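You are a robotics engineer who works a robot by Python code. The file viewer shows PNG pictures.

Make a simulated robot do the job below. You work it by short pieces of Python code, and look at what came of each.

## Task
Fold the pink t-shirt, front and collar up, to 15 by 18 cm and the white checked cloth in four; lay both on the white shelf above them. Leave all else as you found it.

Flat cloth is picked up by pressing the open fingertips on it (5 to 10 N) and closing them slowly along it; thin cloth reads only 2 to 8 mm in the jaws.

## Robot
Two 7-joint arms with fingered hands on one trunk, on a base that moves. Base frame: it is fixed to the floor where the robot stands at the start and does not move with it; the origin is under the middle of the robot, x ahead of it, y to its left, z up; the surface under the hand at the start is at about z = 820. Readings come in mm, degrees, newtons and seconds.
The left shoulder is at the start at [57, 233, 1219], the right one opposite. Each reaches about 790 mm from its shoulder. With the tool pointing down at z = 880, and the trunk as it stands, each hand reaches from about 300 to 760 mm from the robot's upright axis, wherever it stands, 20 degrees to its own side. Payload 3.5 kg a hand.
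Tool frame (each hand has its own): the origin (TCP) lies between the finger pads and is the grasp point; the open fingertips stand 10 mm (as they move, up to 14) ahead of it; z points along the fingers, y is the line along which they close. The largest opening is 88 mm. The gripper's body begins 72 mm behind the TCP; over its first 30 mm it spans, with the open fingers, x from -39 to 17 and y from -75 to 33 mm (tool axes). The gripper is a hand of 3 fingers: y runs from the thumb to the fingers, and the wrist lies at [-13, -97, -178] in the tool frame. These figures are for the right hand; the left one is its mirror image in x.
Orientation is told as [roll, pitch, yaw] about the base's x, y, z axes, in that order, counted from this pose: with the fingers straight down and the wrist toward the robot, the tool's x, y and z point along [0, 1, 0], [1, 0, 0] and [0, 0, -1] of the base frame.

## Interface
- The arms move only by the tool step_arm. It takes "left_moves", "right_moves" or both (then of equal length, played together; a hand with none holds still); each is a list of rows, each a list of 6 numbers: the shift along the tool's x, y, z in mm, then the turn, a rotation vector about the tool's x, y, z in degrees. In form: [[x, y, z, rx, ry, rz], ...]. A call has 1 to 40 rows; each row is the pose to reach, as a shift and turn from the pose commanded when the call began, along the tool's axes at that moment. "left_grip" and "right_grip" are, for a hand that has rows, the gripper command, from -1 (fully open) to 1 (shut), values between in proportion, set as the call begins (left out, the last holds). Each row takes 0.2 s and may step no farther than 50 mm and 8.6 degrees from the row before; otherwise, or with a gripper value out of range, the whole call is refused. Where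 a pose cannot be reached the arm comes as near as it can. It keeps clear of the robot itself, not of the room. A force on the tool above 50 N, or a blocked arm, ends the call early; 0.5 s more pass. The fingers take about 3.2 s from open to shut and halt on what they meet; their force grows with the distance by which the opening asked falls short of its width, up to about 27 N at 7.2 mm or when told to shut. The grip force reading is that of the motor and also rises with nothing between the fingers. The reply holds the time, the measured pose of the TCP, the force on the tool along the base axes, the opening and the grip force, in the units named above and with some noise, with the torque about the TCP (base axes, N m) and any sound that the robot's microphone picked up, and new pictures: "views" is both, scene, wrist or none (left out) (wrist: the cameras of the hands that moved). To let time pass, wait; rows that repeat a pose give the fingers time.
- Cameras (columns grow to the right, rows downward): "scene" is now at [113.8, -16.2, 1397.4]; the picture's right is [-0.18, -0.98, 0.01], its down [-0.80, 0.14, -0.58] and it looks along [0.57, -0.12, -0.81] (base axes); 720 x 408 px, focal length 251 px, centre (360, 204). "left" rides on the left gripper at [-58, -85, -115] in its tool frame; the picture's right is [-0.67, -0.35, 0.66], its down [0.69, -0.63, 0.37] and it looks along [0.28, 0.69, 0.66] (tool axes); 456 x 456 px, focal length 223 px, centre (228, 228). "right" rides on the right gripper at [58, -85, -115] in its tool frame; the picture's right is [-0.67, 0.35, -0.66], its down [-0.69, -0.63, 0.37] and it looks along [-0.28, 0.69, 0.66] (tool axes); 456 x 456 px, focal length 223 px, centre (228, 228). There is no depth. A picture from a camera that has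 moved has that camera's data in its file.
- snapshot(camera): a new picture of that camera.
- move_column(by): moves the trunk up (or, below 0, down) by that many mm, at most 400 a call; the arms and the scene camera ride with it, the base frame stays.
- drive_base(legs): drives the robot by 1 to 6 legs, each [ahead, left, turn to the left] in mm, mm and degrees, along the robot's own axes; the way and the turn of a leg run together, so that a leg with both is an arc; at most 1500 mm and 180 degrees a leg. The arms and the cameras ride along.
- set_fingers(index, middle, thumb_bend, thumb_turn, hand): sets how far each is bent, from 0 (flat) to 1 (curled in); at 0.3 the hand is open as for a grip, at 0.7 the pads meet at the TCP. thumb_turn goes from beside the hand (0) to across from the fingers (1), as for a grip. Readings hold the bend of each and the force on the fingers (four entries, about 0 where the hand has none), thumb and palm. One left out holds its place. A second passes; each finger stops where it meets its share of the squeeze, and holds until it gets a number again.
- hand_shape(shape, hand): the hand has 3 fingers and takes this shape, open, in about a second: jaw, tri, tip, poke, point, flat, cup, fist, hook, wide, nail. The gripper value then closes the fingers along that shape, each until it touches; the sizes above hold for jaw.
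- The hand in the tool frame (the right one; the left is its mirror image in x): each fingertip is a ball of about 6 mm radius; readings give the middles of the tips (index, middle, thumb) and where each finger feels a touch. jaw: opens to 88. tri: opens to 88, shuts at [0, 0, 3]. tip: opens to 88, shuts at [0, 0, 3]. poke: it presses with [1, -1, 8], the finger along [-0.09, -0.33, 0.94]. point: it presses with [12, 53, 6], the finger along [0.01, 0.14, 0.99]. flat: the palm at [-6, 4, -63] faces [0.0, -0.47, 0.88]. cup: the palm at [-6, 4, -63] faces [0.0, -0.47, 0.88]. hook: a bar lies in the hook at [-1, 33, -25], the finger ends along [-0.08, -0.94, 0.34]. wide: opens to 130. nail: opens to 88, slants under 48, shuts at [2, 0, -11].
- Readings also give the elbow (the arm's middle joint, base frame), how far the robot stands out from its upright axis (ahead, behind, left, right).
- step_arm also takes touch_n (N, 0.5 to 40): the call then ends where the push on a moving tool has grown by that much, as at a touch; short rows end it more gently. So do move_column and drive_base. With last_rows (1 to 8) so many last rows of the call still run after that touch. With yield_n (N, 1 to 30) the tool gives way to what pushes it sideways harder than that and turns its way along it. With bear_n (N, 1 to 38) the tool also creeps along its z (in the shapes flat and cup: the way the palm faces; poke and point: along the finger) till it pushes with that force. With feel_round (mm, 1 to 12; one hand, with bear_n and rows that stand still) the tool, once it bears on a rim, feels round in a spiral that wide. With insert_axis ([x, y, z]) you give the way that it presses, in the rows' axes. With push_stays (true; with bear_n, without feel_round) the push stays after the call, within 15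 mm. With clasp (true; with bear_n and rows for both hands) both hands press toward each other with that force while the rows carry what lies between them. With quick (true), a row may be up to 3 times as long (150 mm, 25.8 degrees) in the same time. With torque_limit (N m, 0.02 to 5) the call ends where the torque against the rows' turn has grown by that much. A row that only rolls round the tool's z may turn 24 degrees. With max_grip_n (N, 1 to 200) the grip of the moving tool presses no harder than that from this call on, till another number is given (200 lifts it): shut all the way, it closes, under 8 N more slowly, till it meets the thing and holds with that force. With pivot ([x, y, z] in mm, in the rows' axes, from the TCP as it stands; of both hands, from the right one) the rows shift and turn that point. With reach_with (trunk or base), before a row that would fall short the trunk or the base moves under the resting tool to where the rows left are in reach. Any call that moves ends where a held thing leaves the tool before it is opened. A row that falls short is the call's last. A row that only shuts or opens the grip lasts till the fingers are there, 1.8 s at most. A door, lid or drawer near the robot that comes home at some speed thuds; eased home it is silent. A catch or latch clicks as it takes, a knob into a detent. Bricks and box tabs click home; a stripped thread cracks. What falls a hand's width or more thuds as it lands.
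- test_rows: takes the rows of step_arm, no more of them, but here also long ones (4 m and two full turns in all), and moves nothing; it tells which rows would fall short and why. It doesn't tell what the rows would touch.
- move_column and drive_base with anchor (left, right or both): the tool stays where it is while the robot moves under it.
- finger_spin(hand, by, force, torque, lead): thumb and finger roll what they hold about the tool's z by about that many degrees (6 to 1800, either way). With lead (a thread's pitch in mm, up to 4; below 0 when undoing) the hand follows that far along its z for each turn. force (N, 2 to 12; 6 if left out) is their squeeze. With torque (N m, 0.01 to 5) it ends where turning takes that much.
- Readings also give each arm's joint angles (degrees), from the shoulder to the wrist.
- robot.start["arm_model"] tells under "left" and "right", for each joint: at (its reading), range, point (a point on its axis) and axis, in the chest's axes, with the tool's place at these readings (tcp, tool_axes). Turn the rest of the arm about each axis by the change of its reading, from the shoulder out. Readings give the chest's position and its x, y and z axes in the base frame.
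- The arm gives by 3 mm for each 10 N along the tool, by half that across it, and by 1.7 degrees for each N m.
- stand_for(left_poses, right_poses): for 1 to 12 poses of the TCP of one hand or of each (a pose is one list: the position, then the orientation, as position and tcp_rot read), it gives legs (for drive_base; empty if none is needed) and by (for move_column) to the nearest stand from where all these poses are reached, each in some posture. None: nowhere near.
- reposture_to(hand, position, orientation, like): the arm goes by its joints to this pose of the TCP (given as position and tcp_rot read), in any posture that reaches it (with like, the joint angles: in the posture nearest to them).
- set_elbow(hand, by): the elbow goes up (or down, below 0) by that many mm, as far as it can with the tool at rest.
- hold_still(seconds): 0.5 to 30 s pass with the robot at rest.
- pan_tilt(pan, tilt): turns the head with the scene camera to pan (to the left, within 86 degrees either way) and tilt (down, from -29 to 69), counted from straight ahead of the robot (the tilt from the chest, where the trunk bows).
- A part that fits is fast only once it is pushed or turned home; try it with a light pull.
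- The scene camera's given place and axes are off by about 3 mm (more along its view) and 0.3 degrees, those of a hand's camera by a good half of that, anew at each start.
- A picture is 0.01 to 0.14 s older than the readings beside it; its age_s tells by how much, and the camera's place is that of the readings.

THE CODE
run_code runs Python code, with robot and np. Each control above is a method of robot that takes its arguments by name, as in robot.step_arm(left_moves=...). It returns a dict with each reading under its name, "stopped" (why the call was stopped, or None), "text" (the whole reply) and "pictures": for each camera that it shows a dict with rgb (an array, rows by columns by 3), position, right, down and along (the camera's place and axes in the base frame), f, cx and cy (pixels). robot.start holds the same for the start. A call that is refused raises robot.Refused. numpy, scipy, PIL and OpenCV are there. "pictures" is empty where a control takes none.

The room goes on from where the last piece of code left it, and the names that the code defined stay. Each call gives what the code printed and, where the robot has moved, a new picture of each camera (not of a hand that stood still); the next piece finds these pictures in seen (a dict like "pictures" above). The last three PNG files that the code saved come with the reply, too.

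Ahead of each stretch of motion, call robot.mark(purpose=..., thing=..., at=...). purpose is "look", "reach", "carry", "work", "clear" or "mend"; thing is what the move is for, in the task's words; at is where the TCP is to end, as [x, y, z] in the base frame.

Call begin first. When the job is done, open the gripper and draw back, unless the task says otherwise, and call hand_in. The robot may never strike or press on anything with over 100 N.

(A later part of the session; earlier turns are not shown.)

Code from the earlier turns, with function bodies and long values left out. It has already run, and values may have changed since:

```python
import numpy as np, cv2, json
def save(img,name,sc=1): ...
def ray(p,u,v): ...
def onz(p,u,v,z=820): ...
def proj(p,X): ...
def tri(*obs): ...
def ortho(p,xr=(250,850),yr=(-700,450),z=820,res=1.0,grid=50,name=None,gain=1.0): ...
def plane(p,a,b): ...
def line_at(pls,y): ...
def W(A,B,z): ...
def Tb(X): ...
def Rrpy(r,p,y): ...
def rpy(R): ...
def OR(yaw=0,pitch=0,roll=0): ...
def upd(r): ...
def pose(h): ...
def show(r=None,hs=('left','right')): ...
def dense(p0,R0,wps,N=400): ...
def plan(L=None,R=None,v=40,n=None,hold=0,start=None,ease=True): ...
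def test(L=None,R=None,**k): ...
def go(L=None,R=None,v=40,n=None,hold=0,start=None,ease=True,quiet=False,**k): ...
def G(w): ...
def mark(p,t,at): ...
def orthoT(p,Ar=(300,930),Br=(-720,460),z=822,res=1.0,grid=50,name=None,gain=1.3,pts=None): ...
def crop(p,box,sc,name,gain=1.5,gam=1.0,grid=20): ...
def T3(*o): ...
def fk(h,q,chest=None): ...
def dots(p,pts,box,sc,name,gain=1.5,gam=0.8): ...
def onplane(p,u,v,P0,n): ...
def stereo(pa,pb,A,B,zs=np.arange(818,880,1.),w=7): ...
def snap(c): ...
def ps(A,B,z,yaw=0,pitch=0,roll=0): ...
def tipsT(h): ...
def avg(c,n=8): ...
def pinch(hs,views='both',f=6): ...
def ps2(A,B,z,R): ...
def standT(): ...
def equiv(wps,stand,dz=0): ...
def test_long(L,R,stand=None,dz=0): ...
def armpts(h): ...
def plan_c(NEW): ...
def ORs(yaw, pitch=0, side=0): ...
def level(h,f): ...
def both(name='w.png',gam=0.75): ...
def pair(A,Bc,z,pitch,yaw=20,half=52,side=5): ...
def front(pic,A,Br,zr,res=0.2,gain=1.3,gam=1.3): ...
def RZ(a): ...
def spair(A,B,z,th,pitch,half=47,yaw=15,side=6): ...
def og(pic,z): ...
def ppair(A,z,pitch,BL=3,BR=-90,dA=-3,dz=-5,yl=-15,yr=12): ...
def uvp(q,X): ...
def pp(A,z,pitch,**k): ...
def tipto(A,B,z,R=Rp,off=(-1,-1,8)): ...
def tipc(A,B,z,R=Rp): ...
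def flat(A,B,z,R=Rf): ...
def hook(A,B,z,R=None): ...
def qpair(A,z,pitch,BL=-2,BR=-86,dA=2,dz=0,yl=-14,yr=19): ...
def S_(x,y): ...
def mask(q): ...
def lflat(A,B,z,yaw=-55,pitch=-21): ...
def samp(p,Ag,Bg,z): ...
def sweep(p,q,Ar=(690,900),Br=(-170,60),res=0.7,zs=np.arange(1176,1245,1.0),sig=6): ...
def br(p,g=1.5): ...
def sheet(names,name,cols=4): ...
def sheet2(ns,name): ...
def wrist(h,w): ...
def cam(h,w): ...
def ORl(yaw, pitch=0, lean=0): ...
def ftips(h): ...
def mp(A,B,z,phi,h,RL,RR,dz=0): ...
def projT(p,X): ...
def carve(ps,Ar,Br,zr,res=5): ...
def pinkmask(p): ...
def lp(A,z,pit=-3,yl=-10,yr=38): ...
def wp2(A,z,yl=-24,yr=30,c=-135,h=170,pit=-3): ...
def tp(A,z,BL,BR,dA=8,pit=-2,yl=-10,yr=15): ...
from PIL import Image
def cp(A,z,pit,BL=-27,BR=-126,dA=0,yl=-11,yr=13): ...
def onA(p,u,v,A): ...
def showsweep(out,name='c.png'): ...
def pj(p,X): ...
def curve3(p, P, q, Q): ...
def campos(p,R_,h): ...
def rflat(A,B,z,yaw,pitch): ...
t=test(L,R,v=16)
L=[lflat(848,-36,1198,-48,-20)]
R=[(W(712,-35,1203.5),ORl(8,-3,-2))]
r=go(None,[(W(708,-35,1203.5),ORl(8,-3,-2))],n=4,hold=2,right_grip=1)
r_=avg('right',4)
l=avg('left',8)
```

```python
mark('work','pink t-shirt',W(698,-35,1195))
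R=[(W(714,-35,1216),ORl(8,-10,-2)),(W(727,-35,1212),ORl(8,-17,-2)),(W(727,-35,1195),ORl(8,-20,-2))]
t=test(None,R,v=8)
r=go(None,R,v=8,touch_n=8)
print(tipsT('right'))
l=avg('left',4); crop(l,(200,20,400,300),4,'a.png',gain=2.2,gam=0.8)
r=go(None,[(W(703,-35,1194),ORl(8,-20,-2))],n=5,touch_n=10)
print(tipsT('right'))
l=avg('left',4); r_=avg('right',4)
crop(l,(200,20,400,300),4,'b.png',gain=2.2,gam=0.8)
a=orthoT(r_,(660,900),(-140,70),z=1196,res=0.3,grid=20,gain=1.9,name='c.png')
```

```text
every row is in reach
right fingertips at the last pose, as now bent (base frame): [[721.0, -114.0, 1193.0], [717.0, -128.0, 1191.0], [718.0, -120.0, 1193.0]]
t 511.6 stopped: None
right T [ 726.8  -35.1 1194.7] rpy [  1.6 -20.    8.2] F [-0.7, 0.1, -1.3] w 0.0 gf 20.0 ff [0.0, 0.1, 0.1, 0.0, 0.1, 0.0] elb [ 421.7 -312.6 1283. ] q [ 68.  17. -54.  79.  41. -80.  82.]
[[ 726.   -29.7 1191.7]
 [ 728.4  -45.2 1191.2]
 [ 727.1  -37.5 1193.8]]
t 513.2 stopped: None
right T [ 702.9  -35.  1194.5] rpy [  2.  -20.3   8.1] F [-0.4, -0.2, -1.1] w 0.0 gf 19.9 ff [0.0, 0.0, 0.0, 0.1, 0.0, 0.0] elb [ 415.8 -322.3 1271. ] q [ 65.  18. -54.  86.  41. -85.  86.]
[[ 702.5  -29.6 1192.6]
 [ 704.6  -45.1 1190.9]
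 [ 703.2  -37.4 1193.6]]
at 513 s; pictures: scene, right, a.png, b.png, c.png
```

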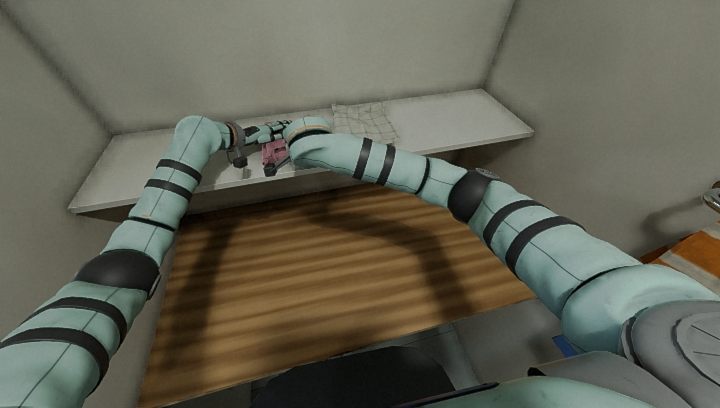

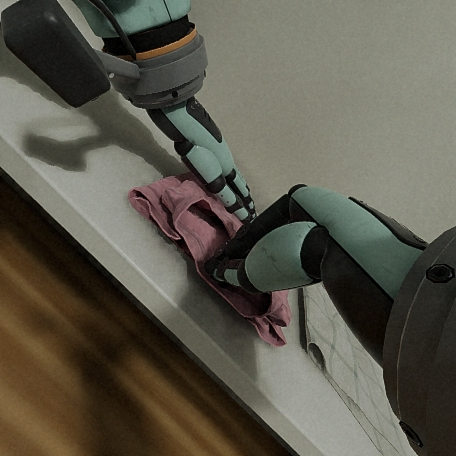

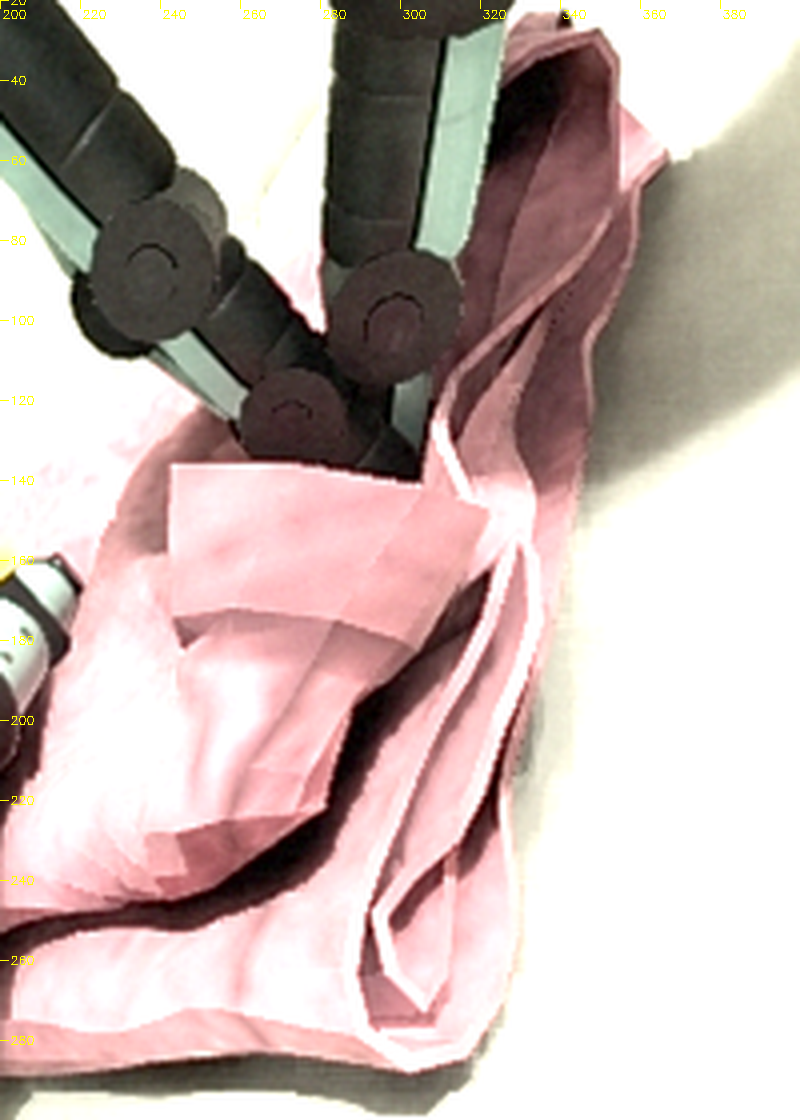

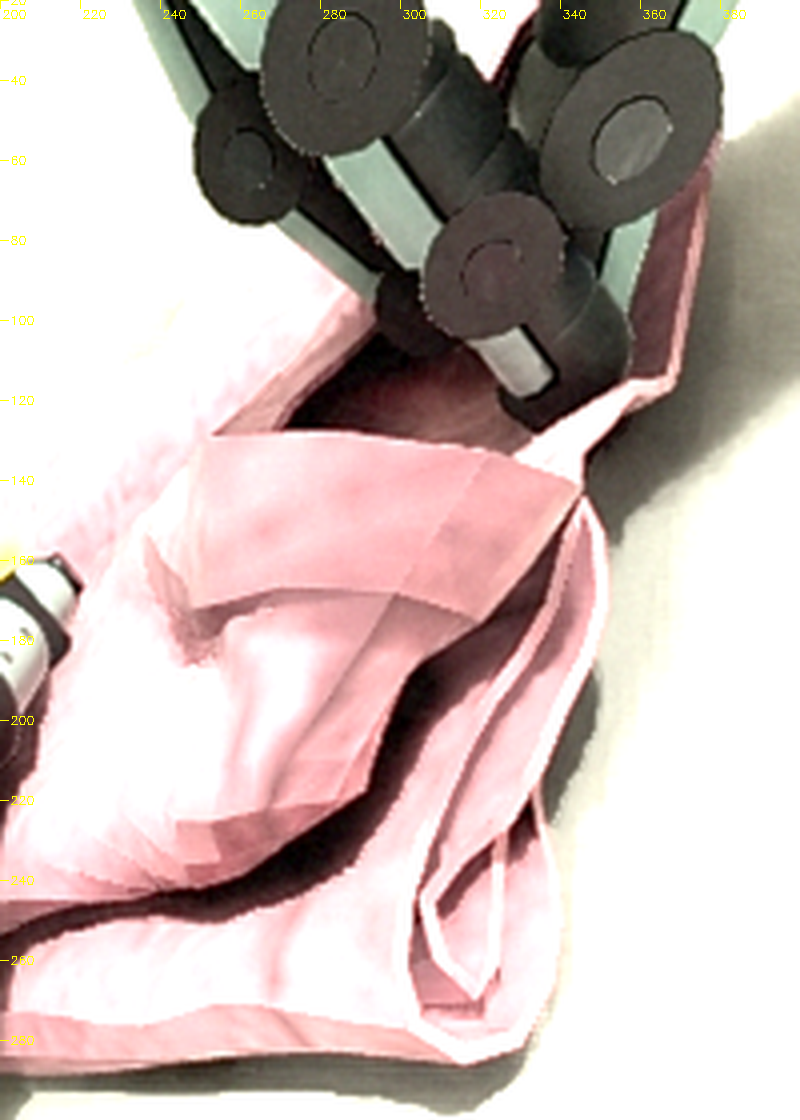

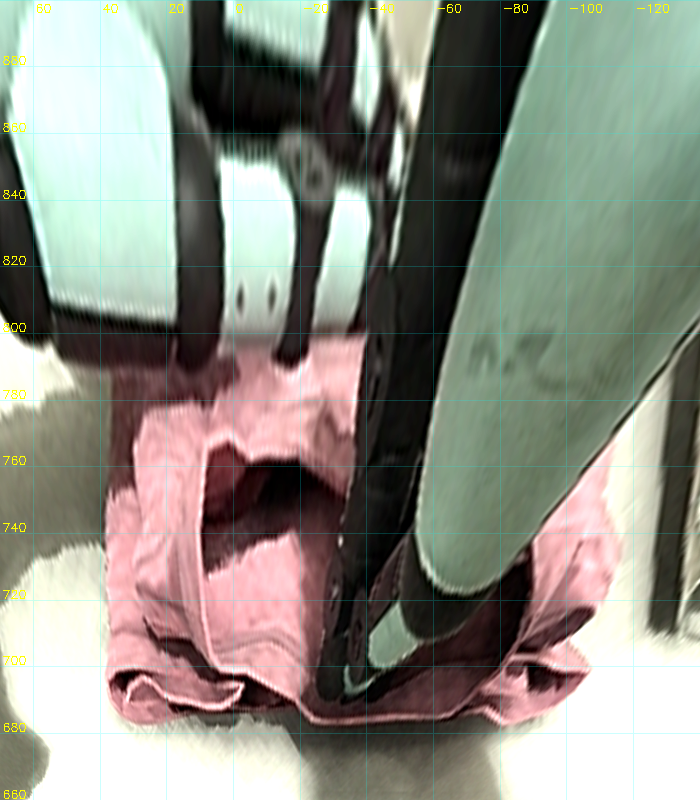

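```python
L=[lflat(849,-36,1192,-48,-20),lflat(865,-36,1192,-48,-20)]
R=[(W(699,-35,1191),ORl(8,-20,-2)),(W(699,-35,1190.5),ORl(8,-20,-2))]
t=test(L,R,n=7)
r=go(L,R,n=7,touch_n=10)
print(tipsT('left'),tipsT('right'))
l=avg('left',4); r_=avg('right',4); s=avg('scene',4)
both('w.png')
a=orthoT(r_,(660,900),(-140,70),z=1192,res=0.3,grid=20,gain=1.7,name='c.png')
```

```text
every row is in reach
left fingertips at the last pose, as now bent (base frame): [[835.0, -138.0, 1193.0], [855.0, -136.0, 1193.0], [793.0, -123.0, 1201.0]]
right fingertips at the last pose, as now bent (base frame): [[690.0, -110.0, 1189.0], [691.0, -125.0, 1187.0], [691.0, -117.0, 1190.0]]
t 514.9 stopped: None
left T [ 805.6   15.2 1146.7] rpy [  0.5 -20.2 -48.2] F [0.1, 0.7, 1.1] w 0.0 gf 0.1 ff [0.0, 0.0, 0.1, 0.0, 0.0, 0.1] elb [ 438.4  221.9 1242. ] q [ 55.  21. -17.  54.  80. -61. -18.]
right T [ 698.8  -35.2 1191.8] rpy [  2.2 -19.7   8. ] F [-1.1, -0.5, 1.3] w 0.0 gf 20.5 ff [0.1, 0.1, 0.0, 0.0, 0.0, 0.1] elb [ 414.9 -323.5 1269. ] q [ 65.  18. -54.  87.  42. -86.  86.]
[[ 843.9  -42.9 1194.6]
 [ 863.7  -36.8 1192.9]
 [ 800.9  -31.3 1200.5]] [[ 698.4  -29.7 1189.9]
 [ 700.4  -45.3 1188.2]
 [ 699.1  -37.6 1190.9]]
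at 515 s; pictures: scene, right, left, w.png, c.png
```

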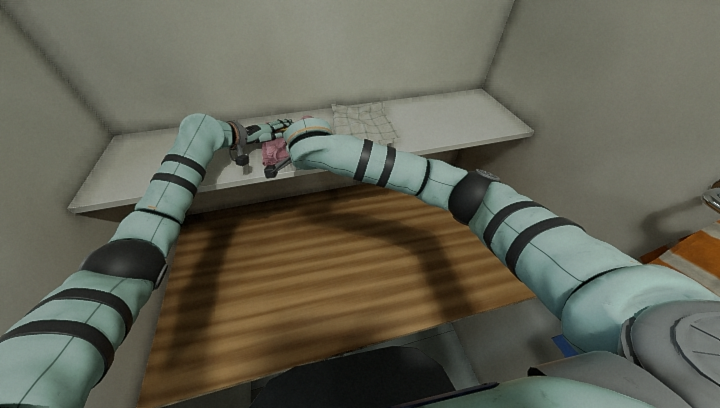

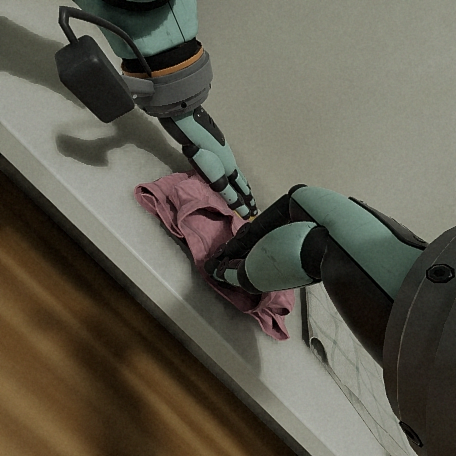

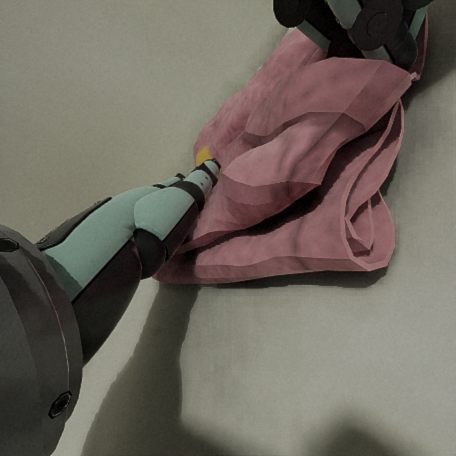

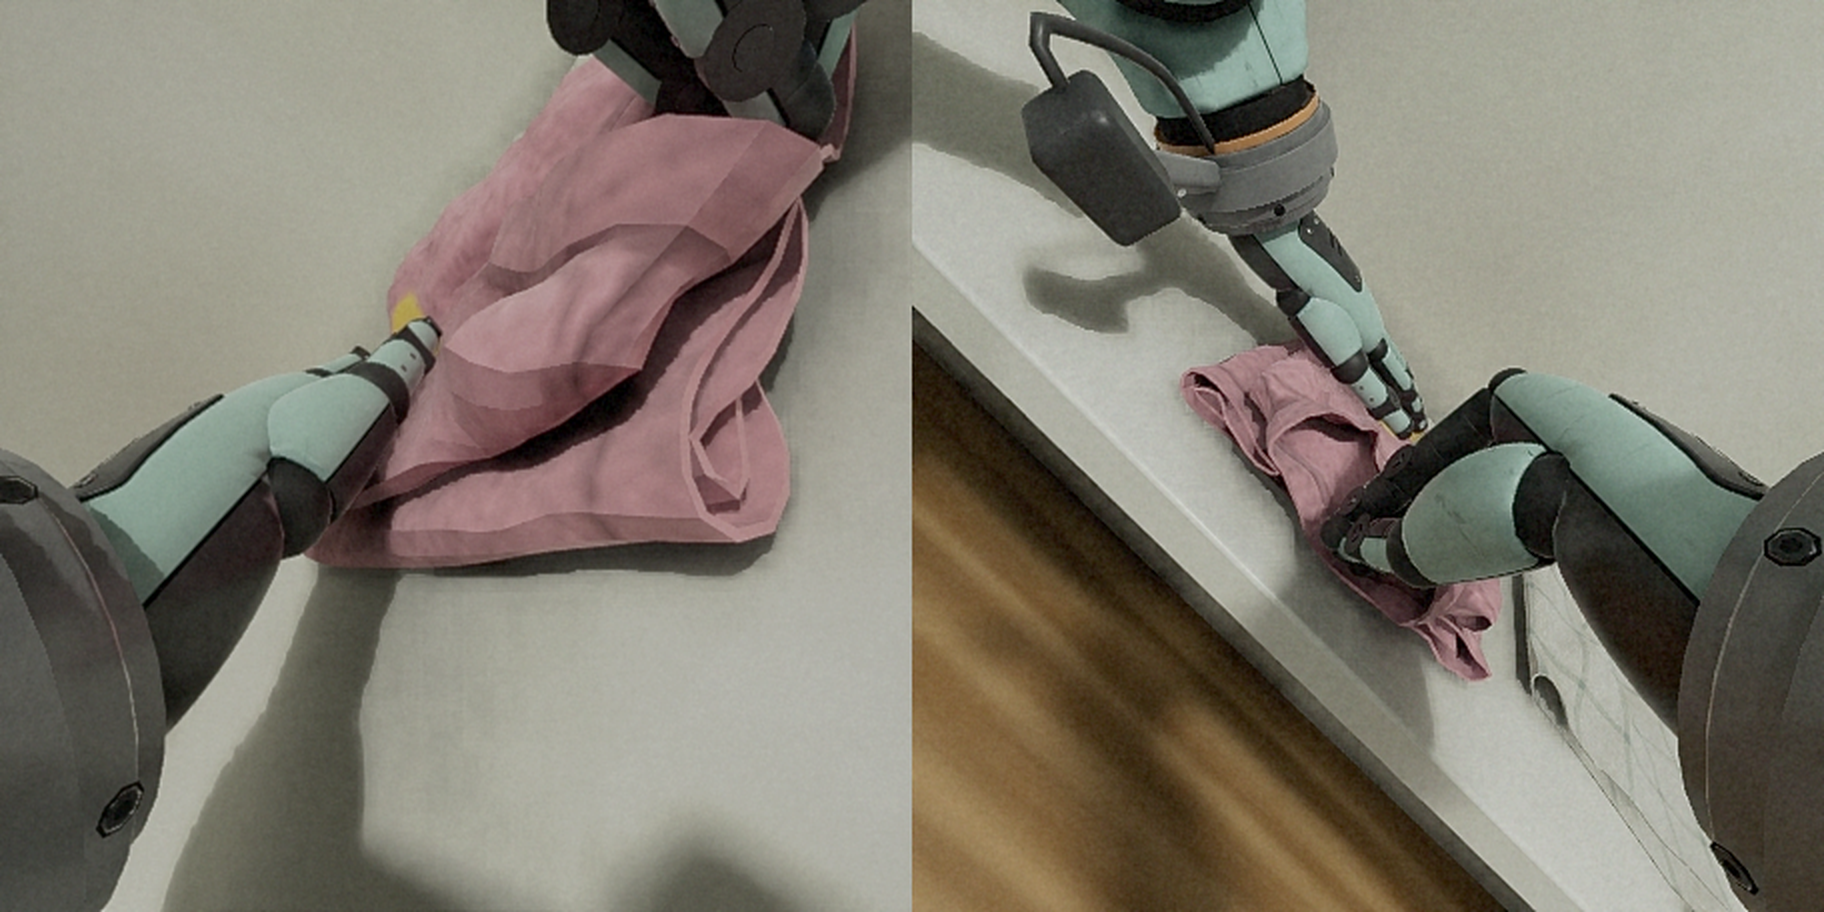

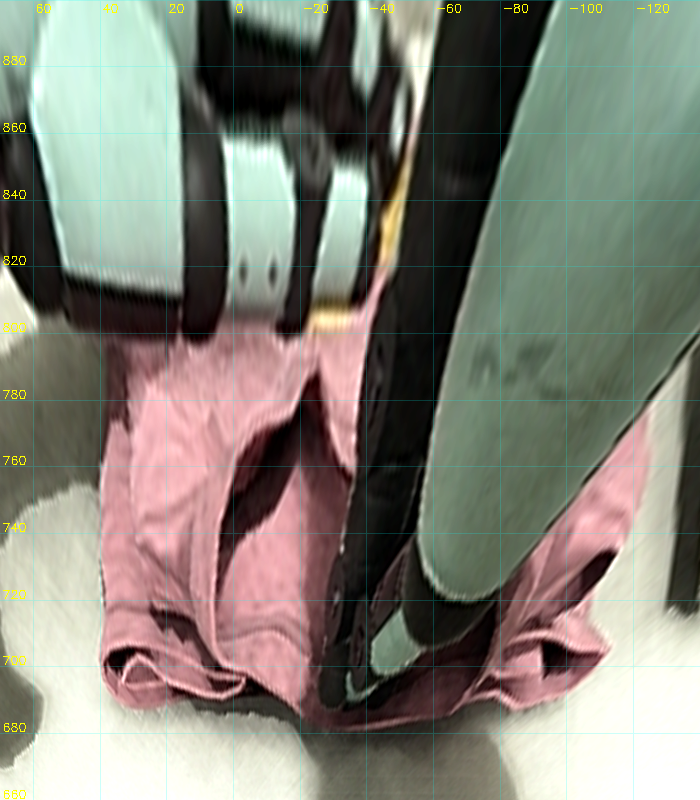

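```python
mark('clear','pink t-shirt',W(742,-30,1275))
L=[lflat(865,-36,1235,-48,-20),(W(775,55,1240),ORl(-25,-8,3)),(W(745,70,1275),ORl(-14,4,5))]
R=[(W(699,-35,1230),ORl(8,-20,-2)),(W(712,-90,1262),ORl(12,-8,-5)),(W(732,-135,1275),ORl(16,4,-8))]
t=test(L,R,v=18)
if 'every row' in t['text']:
    r=go(L,R,v=18,right_grip=-1)
    l=avg('left',8); r_=avg('right',8); s=avg('scene',8)
    both('w.png')
    a=orthoT(l,(660,900),(-140,70),z=1198,res=0.3,grid=20,gain=1.6)
    b=orthoT(r_,(660,900),(-140,70),z=1198,res=0.3,grid=20,gain=1.6)
    Image.fromarray(np.hstack([a,b]).astype(np.uint8)).save('c.png')
    crop(s,(252,105,342,175),14,'sc.png',gain=1.2)
```

```text
every row is in reach
left fingertips at the last pose, as now bent (base frame): [[824.0, -53.0, 1291.0], [837.0, -38.0, 1285.0], [786.0, -62.0, 1315.0]]
right fingertips at the last pose, as now bent (base frame): [[710.0, -213.0, 1273.0], [712.0, -228.0, 1270.0], [712.0, -220.0, 1273.0]]
t 518.3 stopped: None
left T [ 746.2   70.2 1274.8] rpy [ -4.8   4.1 -14.1] F [-0.4, 1.1, 0.1] w 0.0 gf 0.1 ff [0.0, 0.0, 0.1, 0.0, 0.0, 0.0] elb [ 459.9  253.5 1315. ] q [  66.   32.  -22.   74.   83. -112.   60.]
right T [ 732.2 -134.7 1274.4] rpy [ 7.9  4.  16. ] F [-0.4, 0.3, -0.5] w 82.6 gf 0.0 ff [0.0, 0.1, 0.0, 0.0, 0.1, 0.0] elb [ 434.3 -343.4 1354. ] q [ 78.  25. -38.  63.  87. -96.  55.]
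at 518 s; pictures: scene, right, left, w.png, c.png, sc.png
```

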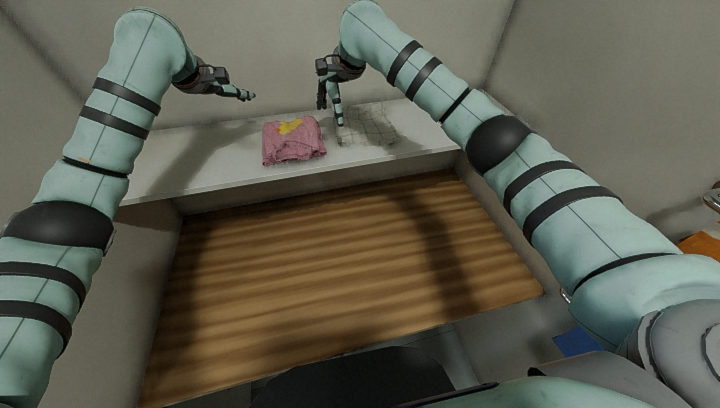

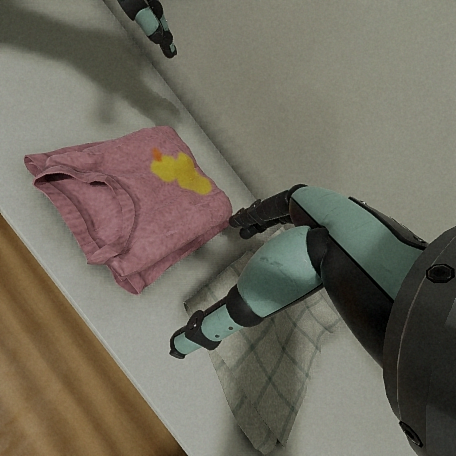

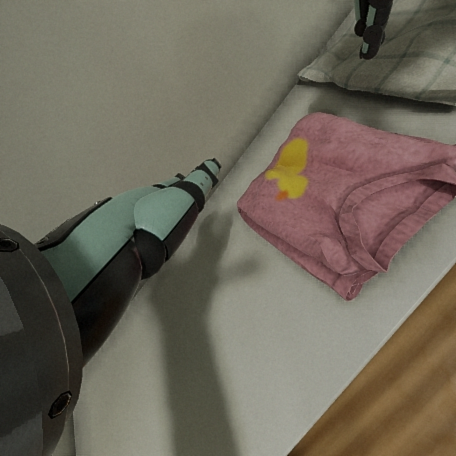

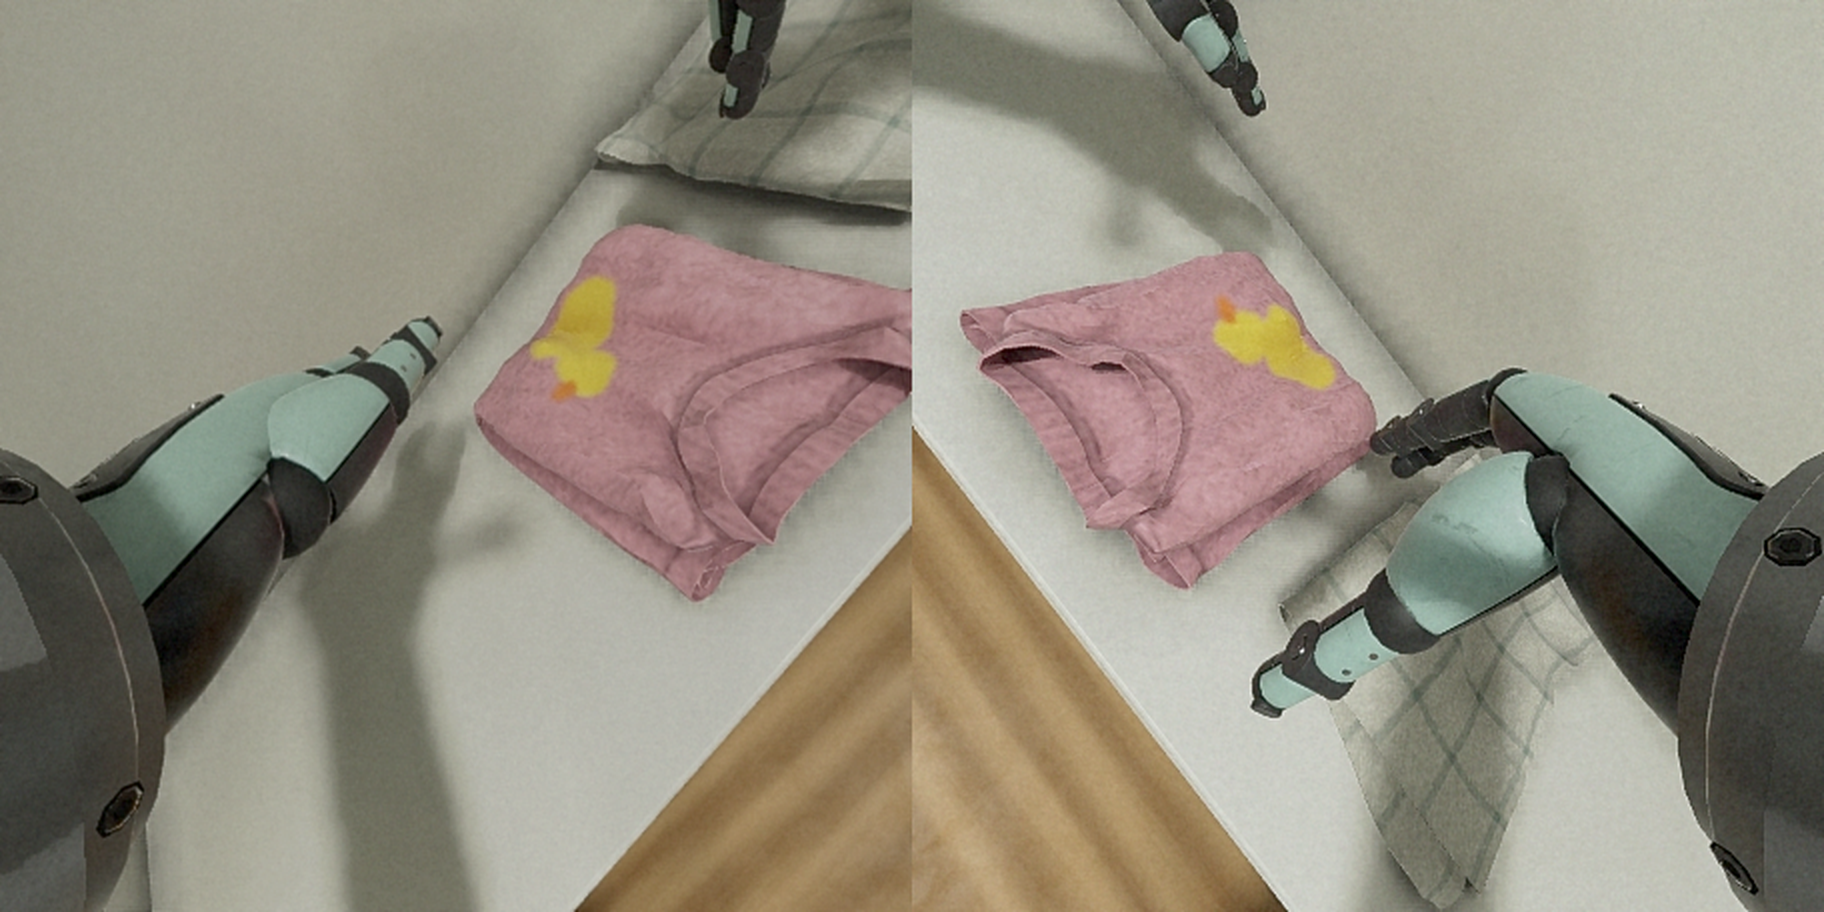

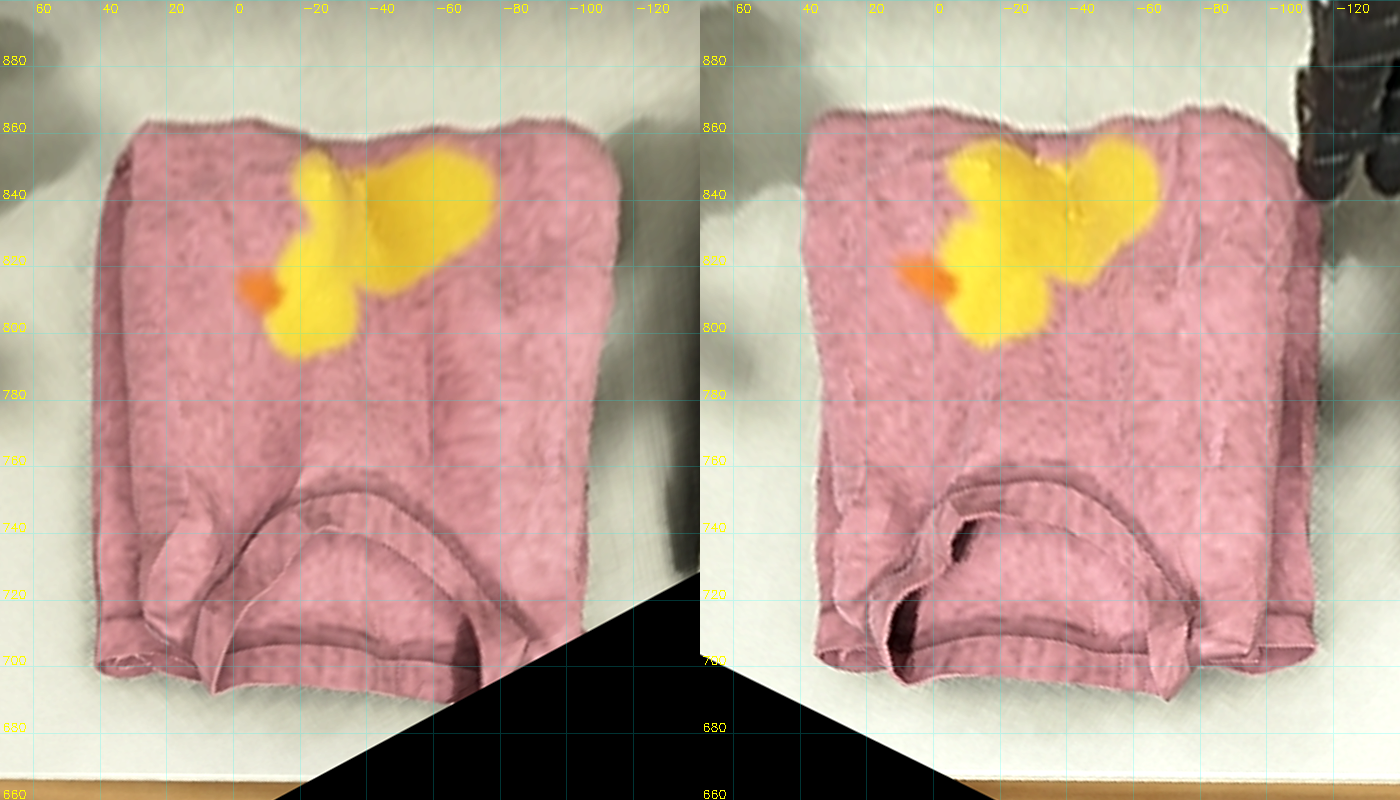

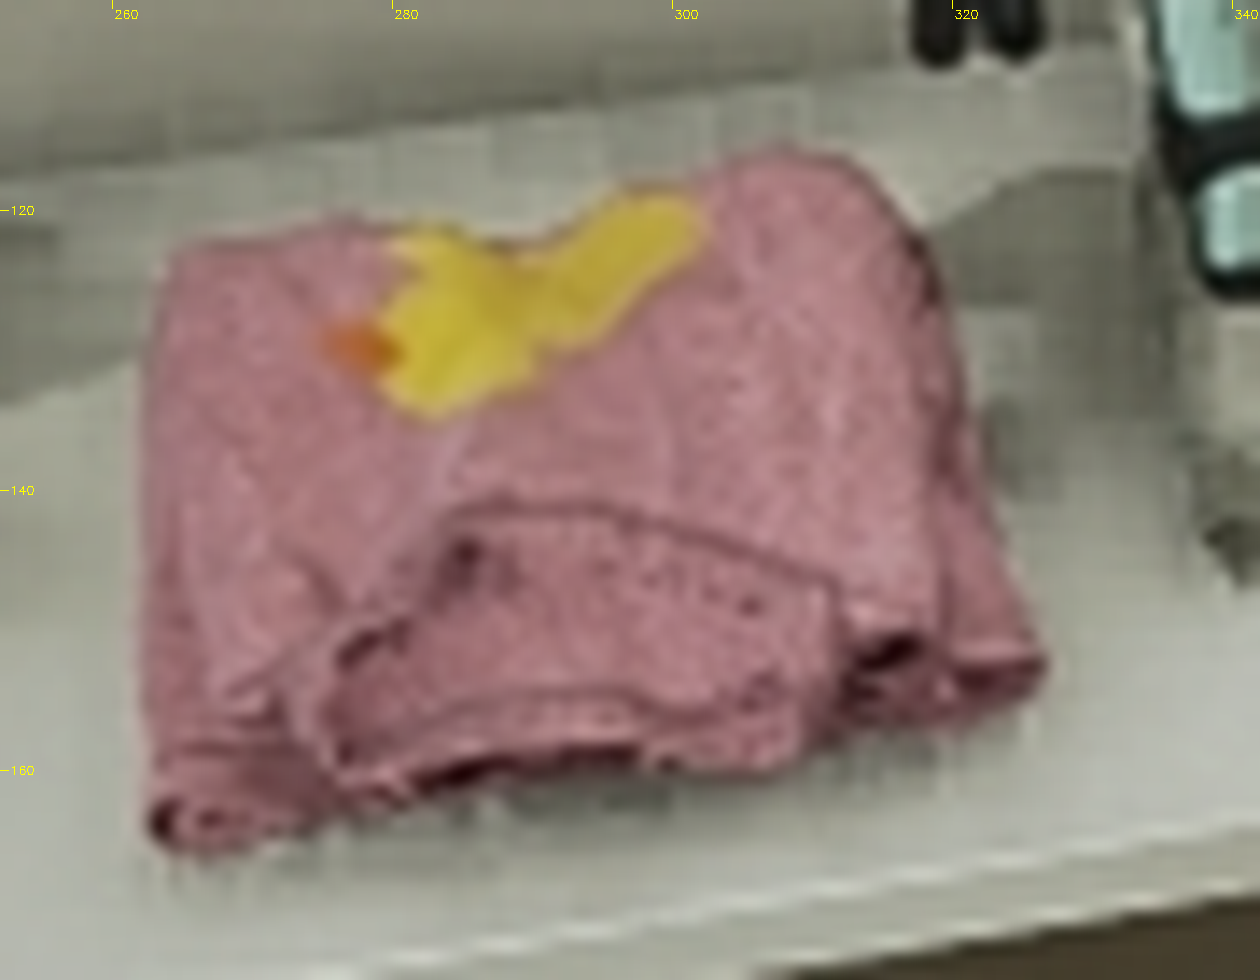

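```python
print('Ltip',T3((l,386,272),(r_,33,184)))
print('hem L',T3((l,347,300),(r_,25,157)))
print('Rtip',T3((r_,87,263),(s,309,156)))
print('hem R',T3((r_,138,294),(s,326.5,152.5)))
print('far L',T3((l,238,204),(r_,168,127)))
print('beak',T3((l,276,200),(r_,156,148)))
mark('clear','pink t-shirt',W(545,-50,1250))
r=robot.hand_shape(shape='jaw',hand='left'); upd(r)
L=[(W(640,95,1275),ORl(-14,-22,4)),(W(555,120,1250),ORl(-12,-40,2))]
R=[(W(635,-175,1275),ORl(16,-22,-5)),(W(550,-215,1250),ORl(12,-40,-2))]
t=test(L,R,v=35)
if 'every row' in t['text']:
    r=go(L,R,v=35,left_grip=-1,right_grip=-1)
    s=avg('scene',8)
    crop(s,(230,80,430,190),7,'sc.png',gain=1.15)
    a=orthoT(s,(640,950),(-380,100),z=1190,res=0.4,grid=50,gain=1.15,name='c.png')
```

```text
Ltip (array([ 692.9,    6.9, 1201. ]), [1.2, 1.2])
hem L (array([ 703.4,   40.8, 1189. ]), [1.5, 1.5])
Rtip (array([ 689.2,  -70.7, 1201.1]), [0.4, 0.4])
hem R (array([ 707.9, -114.6, 1188.7]), [0.5, 0.5])
far L (array([ 851.3,   28.3, 1206.9]), [0.0, 0.0])
beak (array([ 808.3,    2. , 1211. ]), [1.9, 1.9])
left hand would fall short: row 7, 8 (row 7: joint 4 at its end (1 is at the shoulder); short by 8.0 mm and 2.0 degrees; another posture of the arm reaches the last pose; with reach_with the robot looks for a place from which the rows are in reach)
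left fingertips at the last pose, as now bent (base frame): [[602.0, 37.0, 1283.0], [607.0, 50.0, 1281.0], [532.0, 58.0, 1221.0]]
right fingertips at the last pose, as now bent (base frame): [[559.0, -268.0, 1280.0], [562.0, -282.0, 1279.0], [484.0, -280.0, 1217.0]]
at 519 s; pictures: scene, left
```

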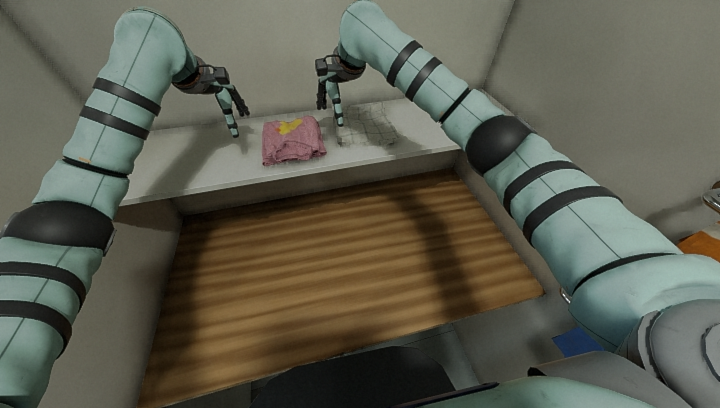

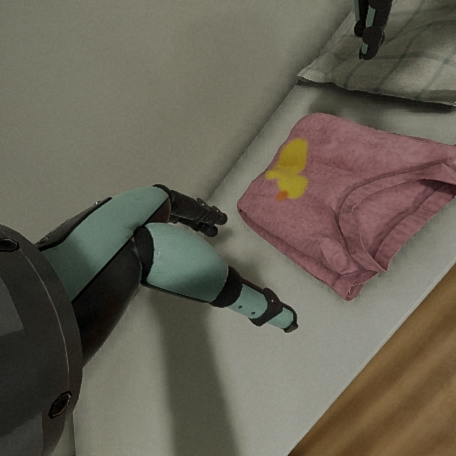

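```python
for A,BL,z,pit in ((570,50,1225,-28),(580,50,1225,-25),(590,45,1225,-25)):
    L=[(W(640,60,1275),ORl(-14,-14,4)),(W(A,BL,z),ORl(-12,pit,2))]
    R=[(W(630,-160,1275),ORl(16,-14,-5)),(W(A-8,-180,z),ORl(12,pit,-2))]
    t=test(L,R,v=35)
    if 'every row' in t['text']: break
if 'every row' in t['text']:
    mark('clear','pink t-shirt',W(A,BL,z))
    r=go(L,R,v=35,left_grip=-1,right_grip=-1)
    s=avg('scene',8)
    crop(s,(230,80,430,190),7,'sc.png',gain=1.15)
    a=orthoT(s,(640,950),(-380,100),z=1190,res=0.4,grid=50,gain=1.15,name='c.png')
```

```text
every row is in reach
left fingertips at the last pose, as now bent (base frame): [[614.0, -36.0, 1249.0], [619.0, -23.0, 1247.0], [534.0, -11.0, 1203.0]]
right fingertips at the last pose, as now bent (base frame): [[581.0, -235.0, 1246.0], [584.0, -248.0, 1245.0], [494.0, -248.0, 1200.0]]
t 521.1 stopped: None
left T [ 569.7   48.9 1226.5] rpy [ -2.  -28.  -11.8] F [-0.1, -0.4, 2.1] w 81.7 gf 0.0 ff [0.0, 0.1, 0.1, 0.0, 0.0, 0.0] elb [ 345.9  334.  1181. ] q [  31.   38.  -31.  139.   43. -107.   85.]
right T [ 561.8 -180.1 1224.8] rpy [  2.3 -28.1  11.8] F [-0.8, -0.1, -1.0] w 82.8 gf 0.1 ff [0.0, 0.1, 0.1, 0.0, 0.0, 0.1] elb [ 309.6 -483.6 1227. ] q [ 40.  46. -40. 136.  43. -93.  86.]
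at 521 s; pictures: scene, right, left, sc.png, c.png
```

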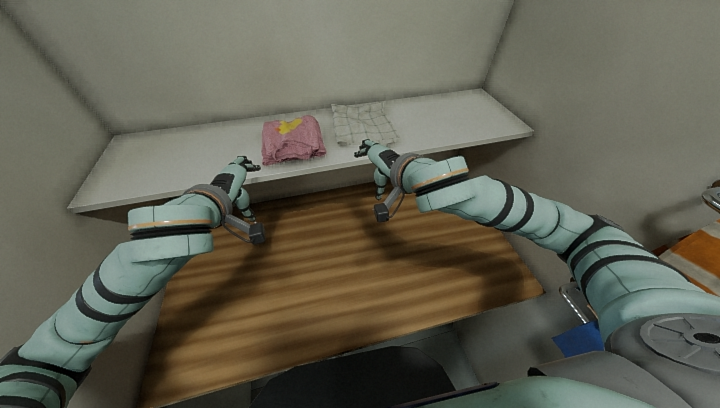

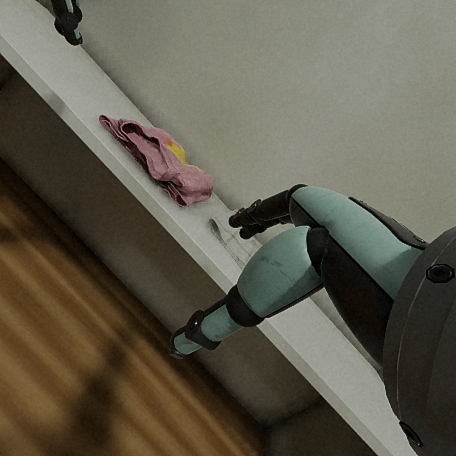

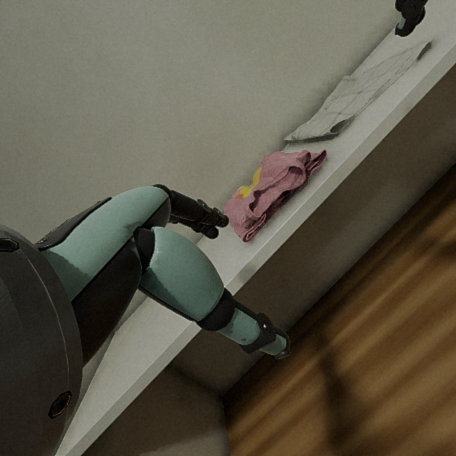

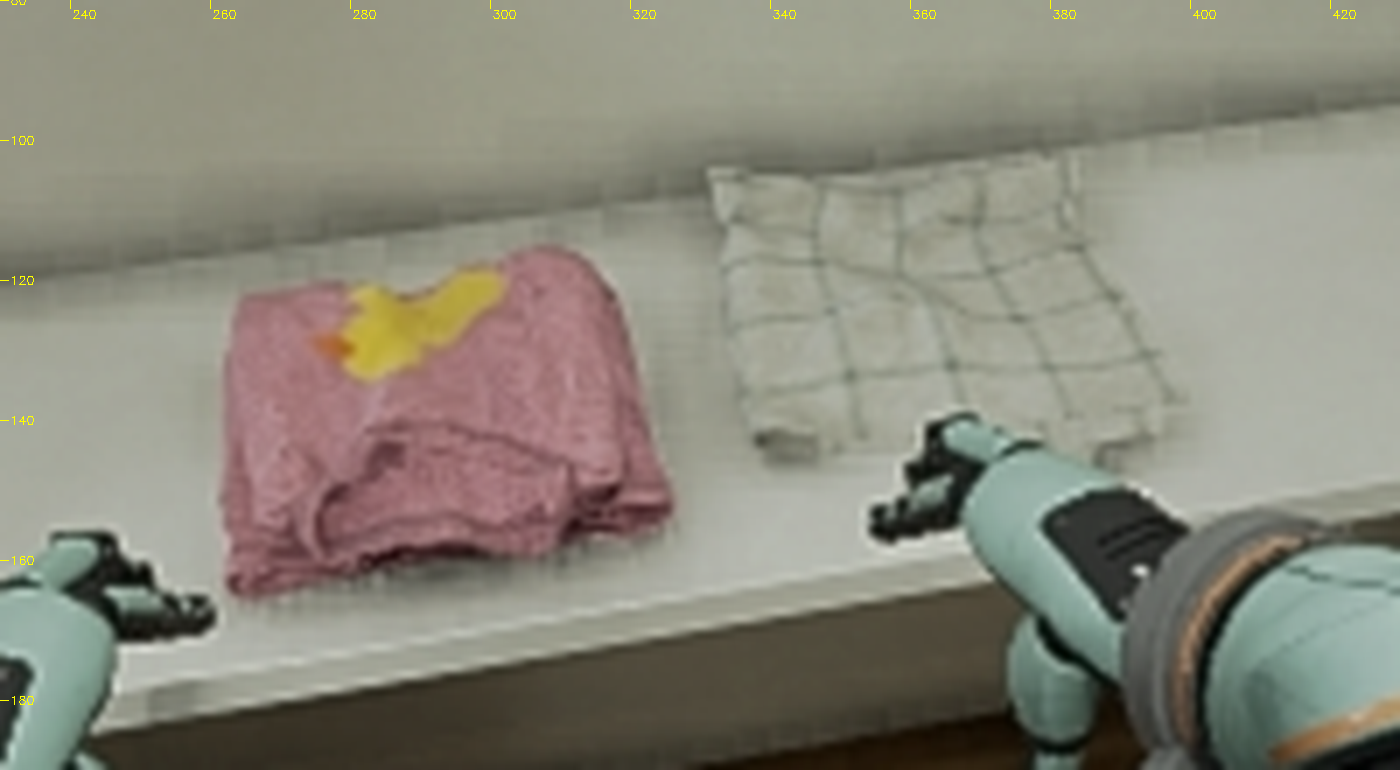

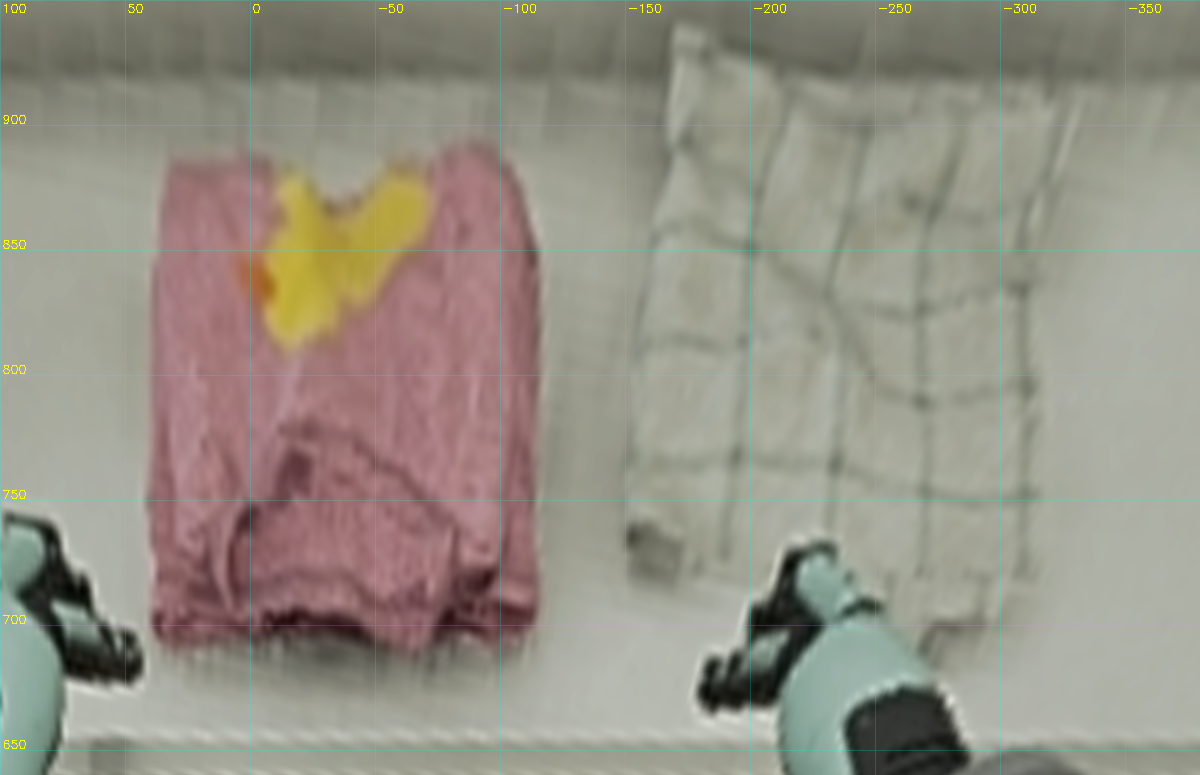

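```python
s0=s; l0=avg('left',6)
r=robot.hold_still(seconds=3)
s=avg('scene',8); l=avg('left',6); r_=avg('right',6)
d=np.abs(s['rgb'].astype(float)-s0['rgb'].astype(float))[100:170,255:405].mean(-1)
print(d.mean(),np.percentile(d,99))
crop(s,(250,95,410,175),8,'sc.png',gain=1.15)
crop(l,(210,130,340,255),8,'a.png',gain=1.6)
crop(r_,(90,100,225,220),8,'b.png',gain=1.5)
```

```text
1.414253968253968 20.666666666666668
at 526 s; pictures: scene, sc.png, a.png, b.png
```

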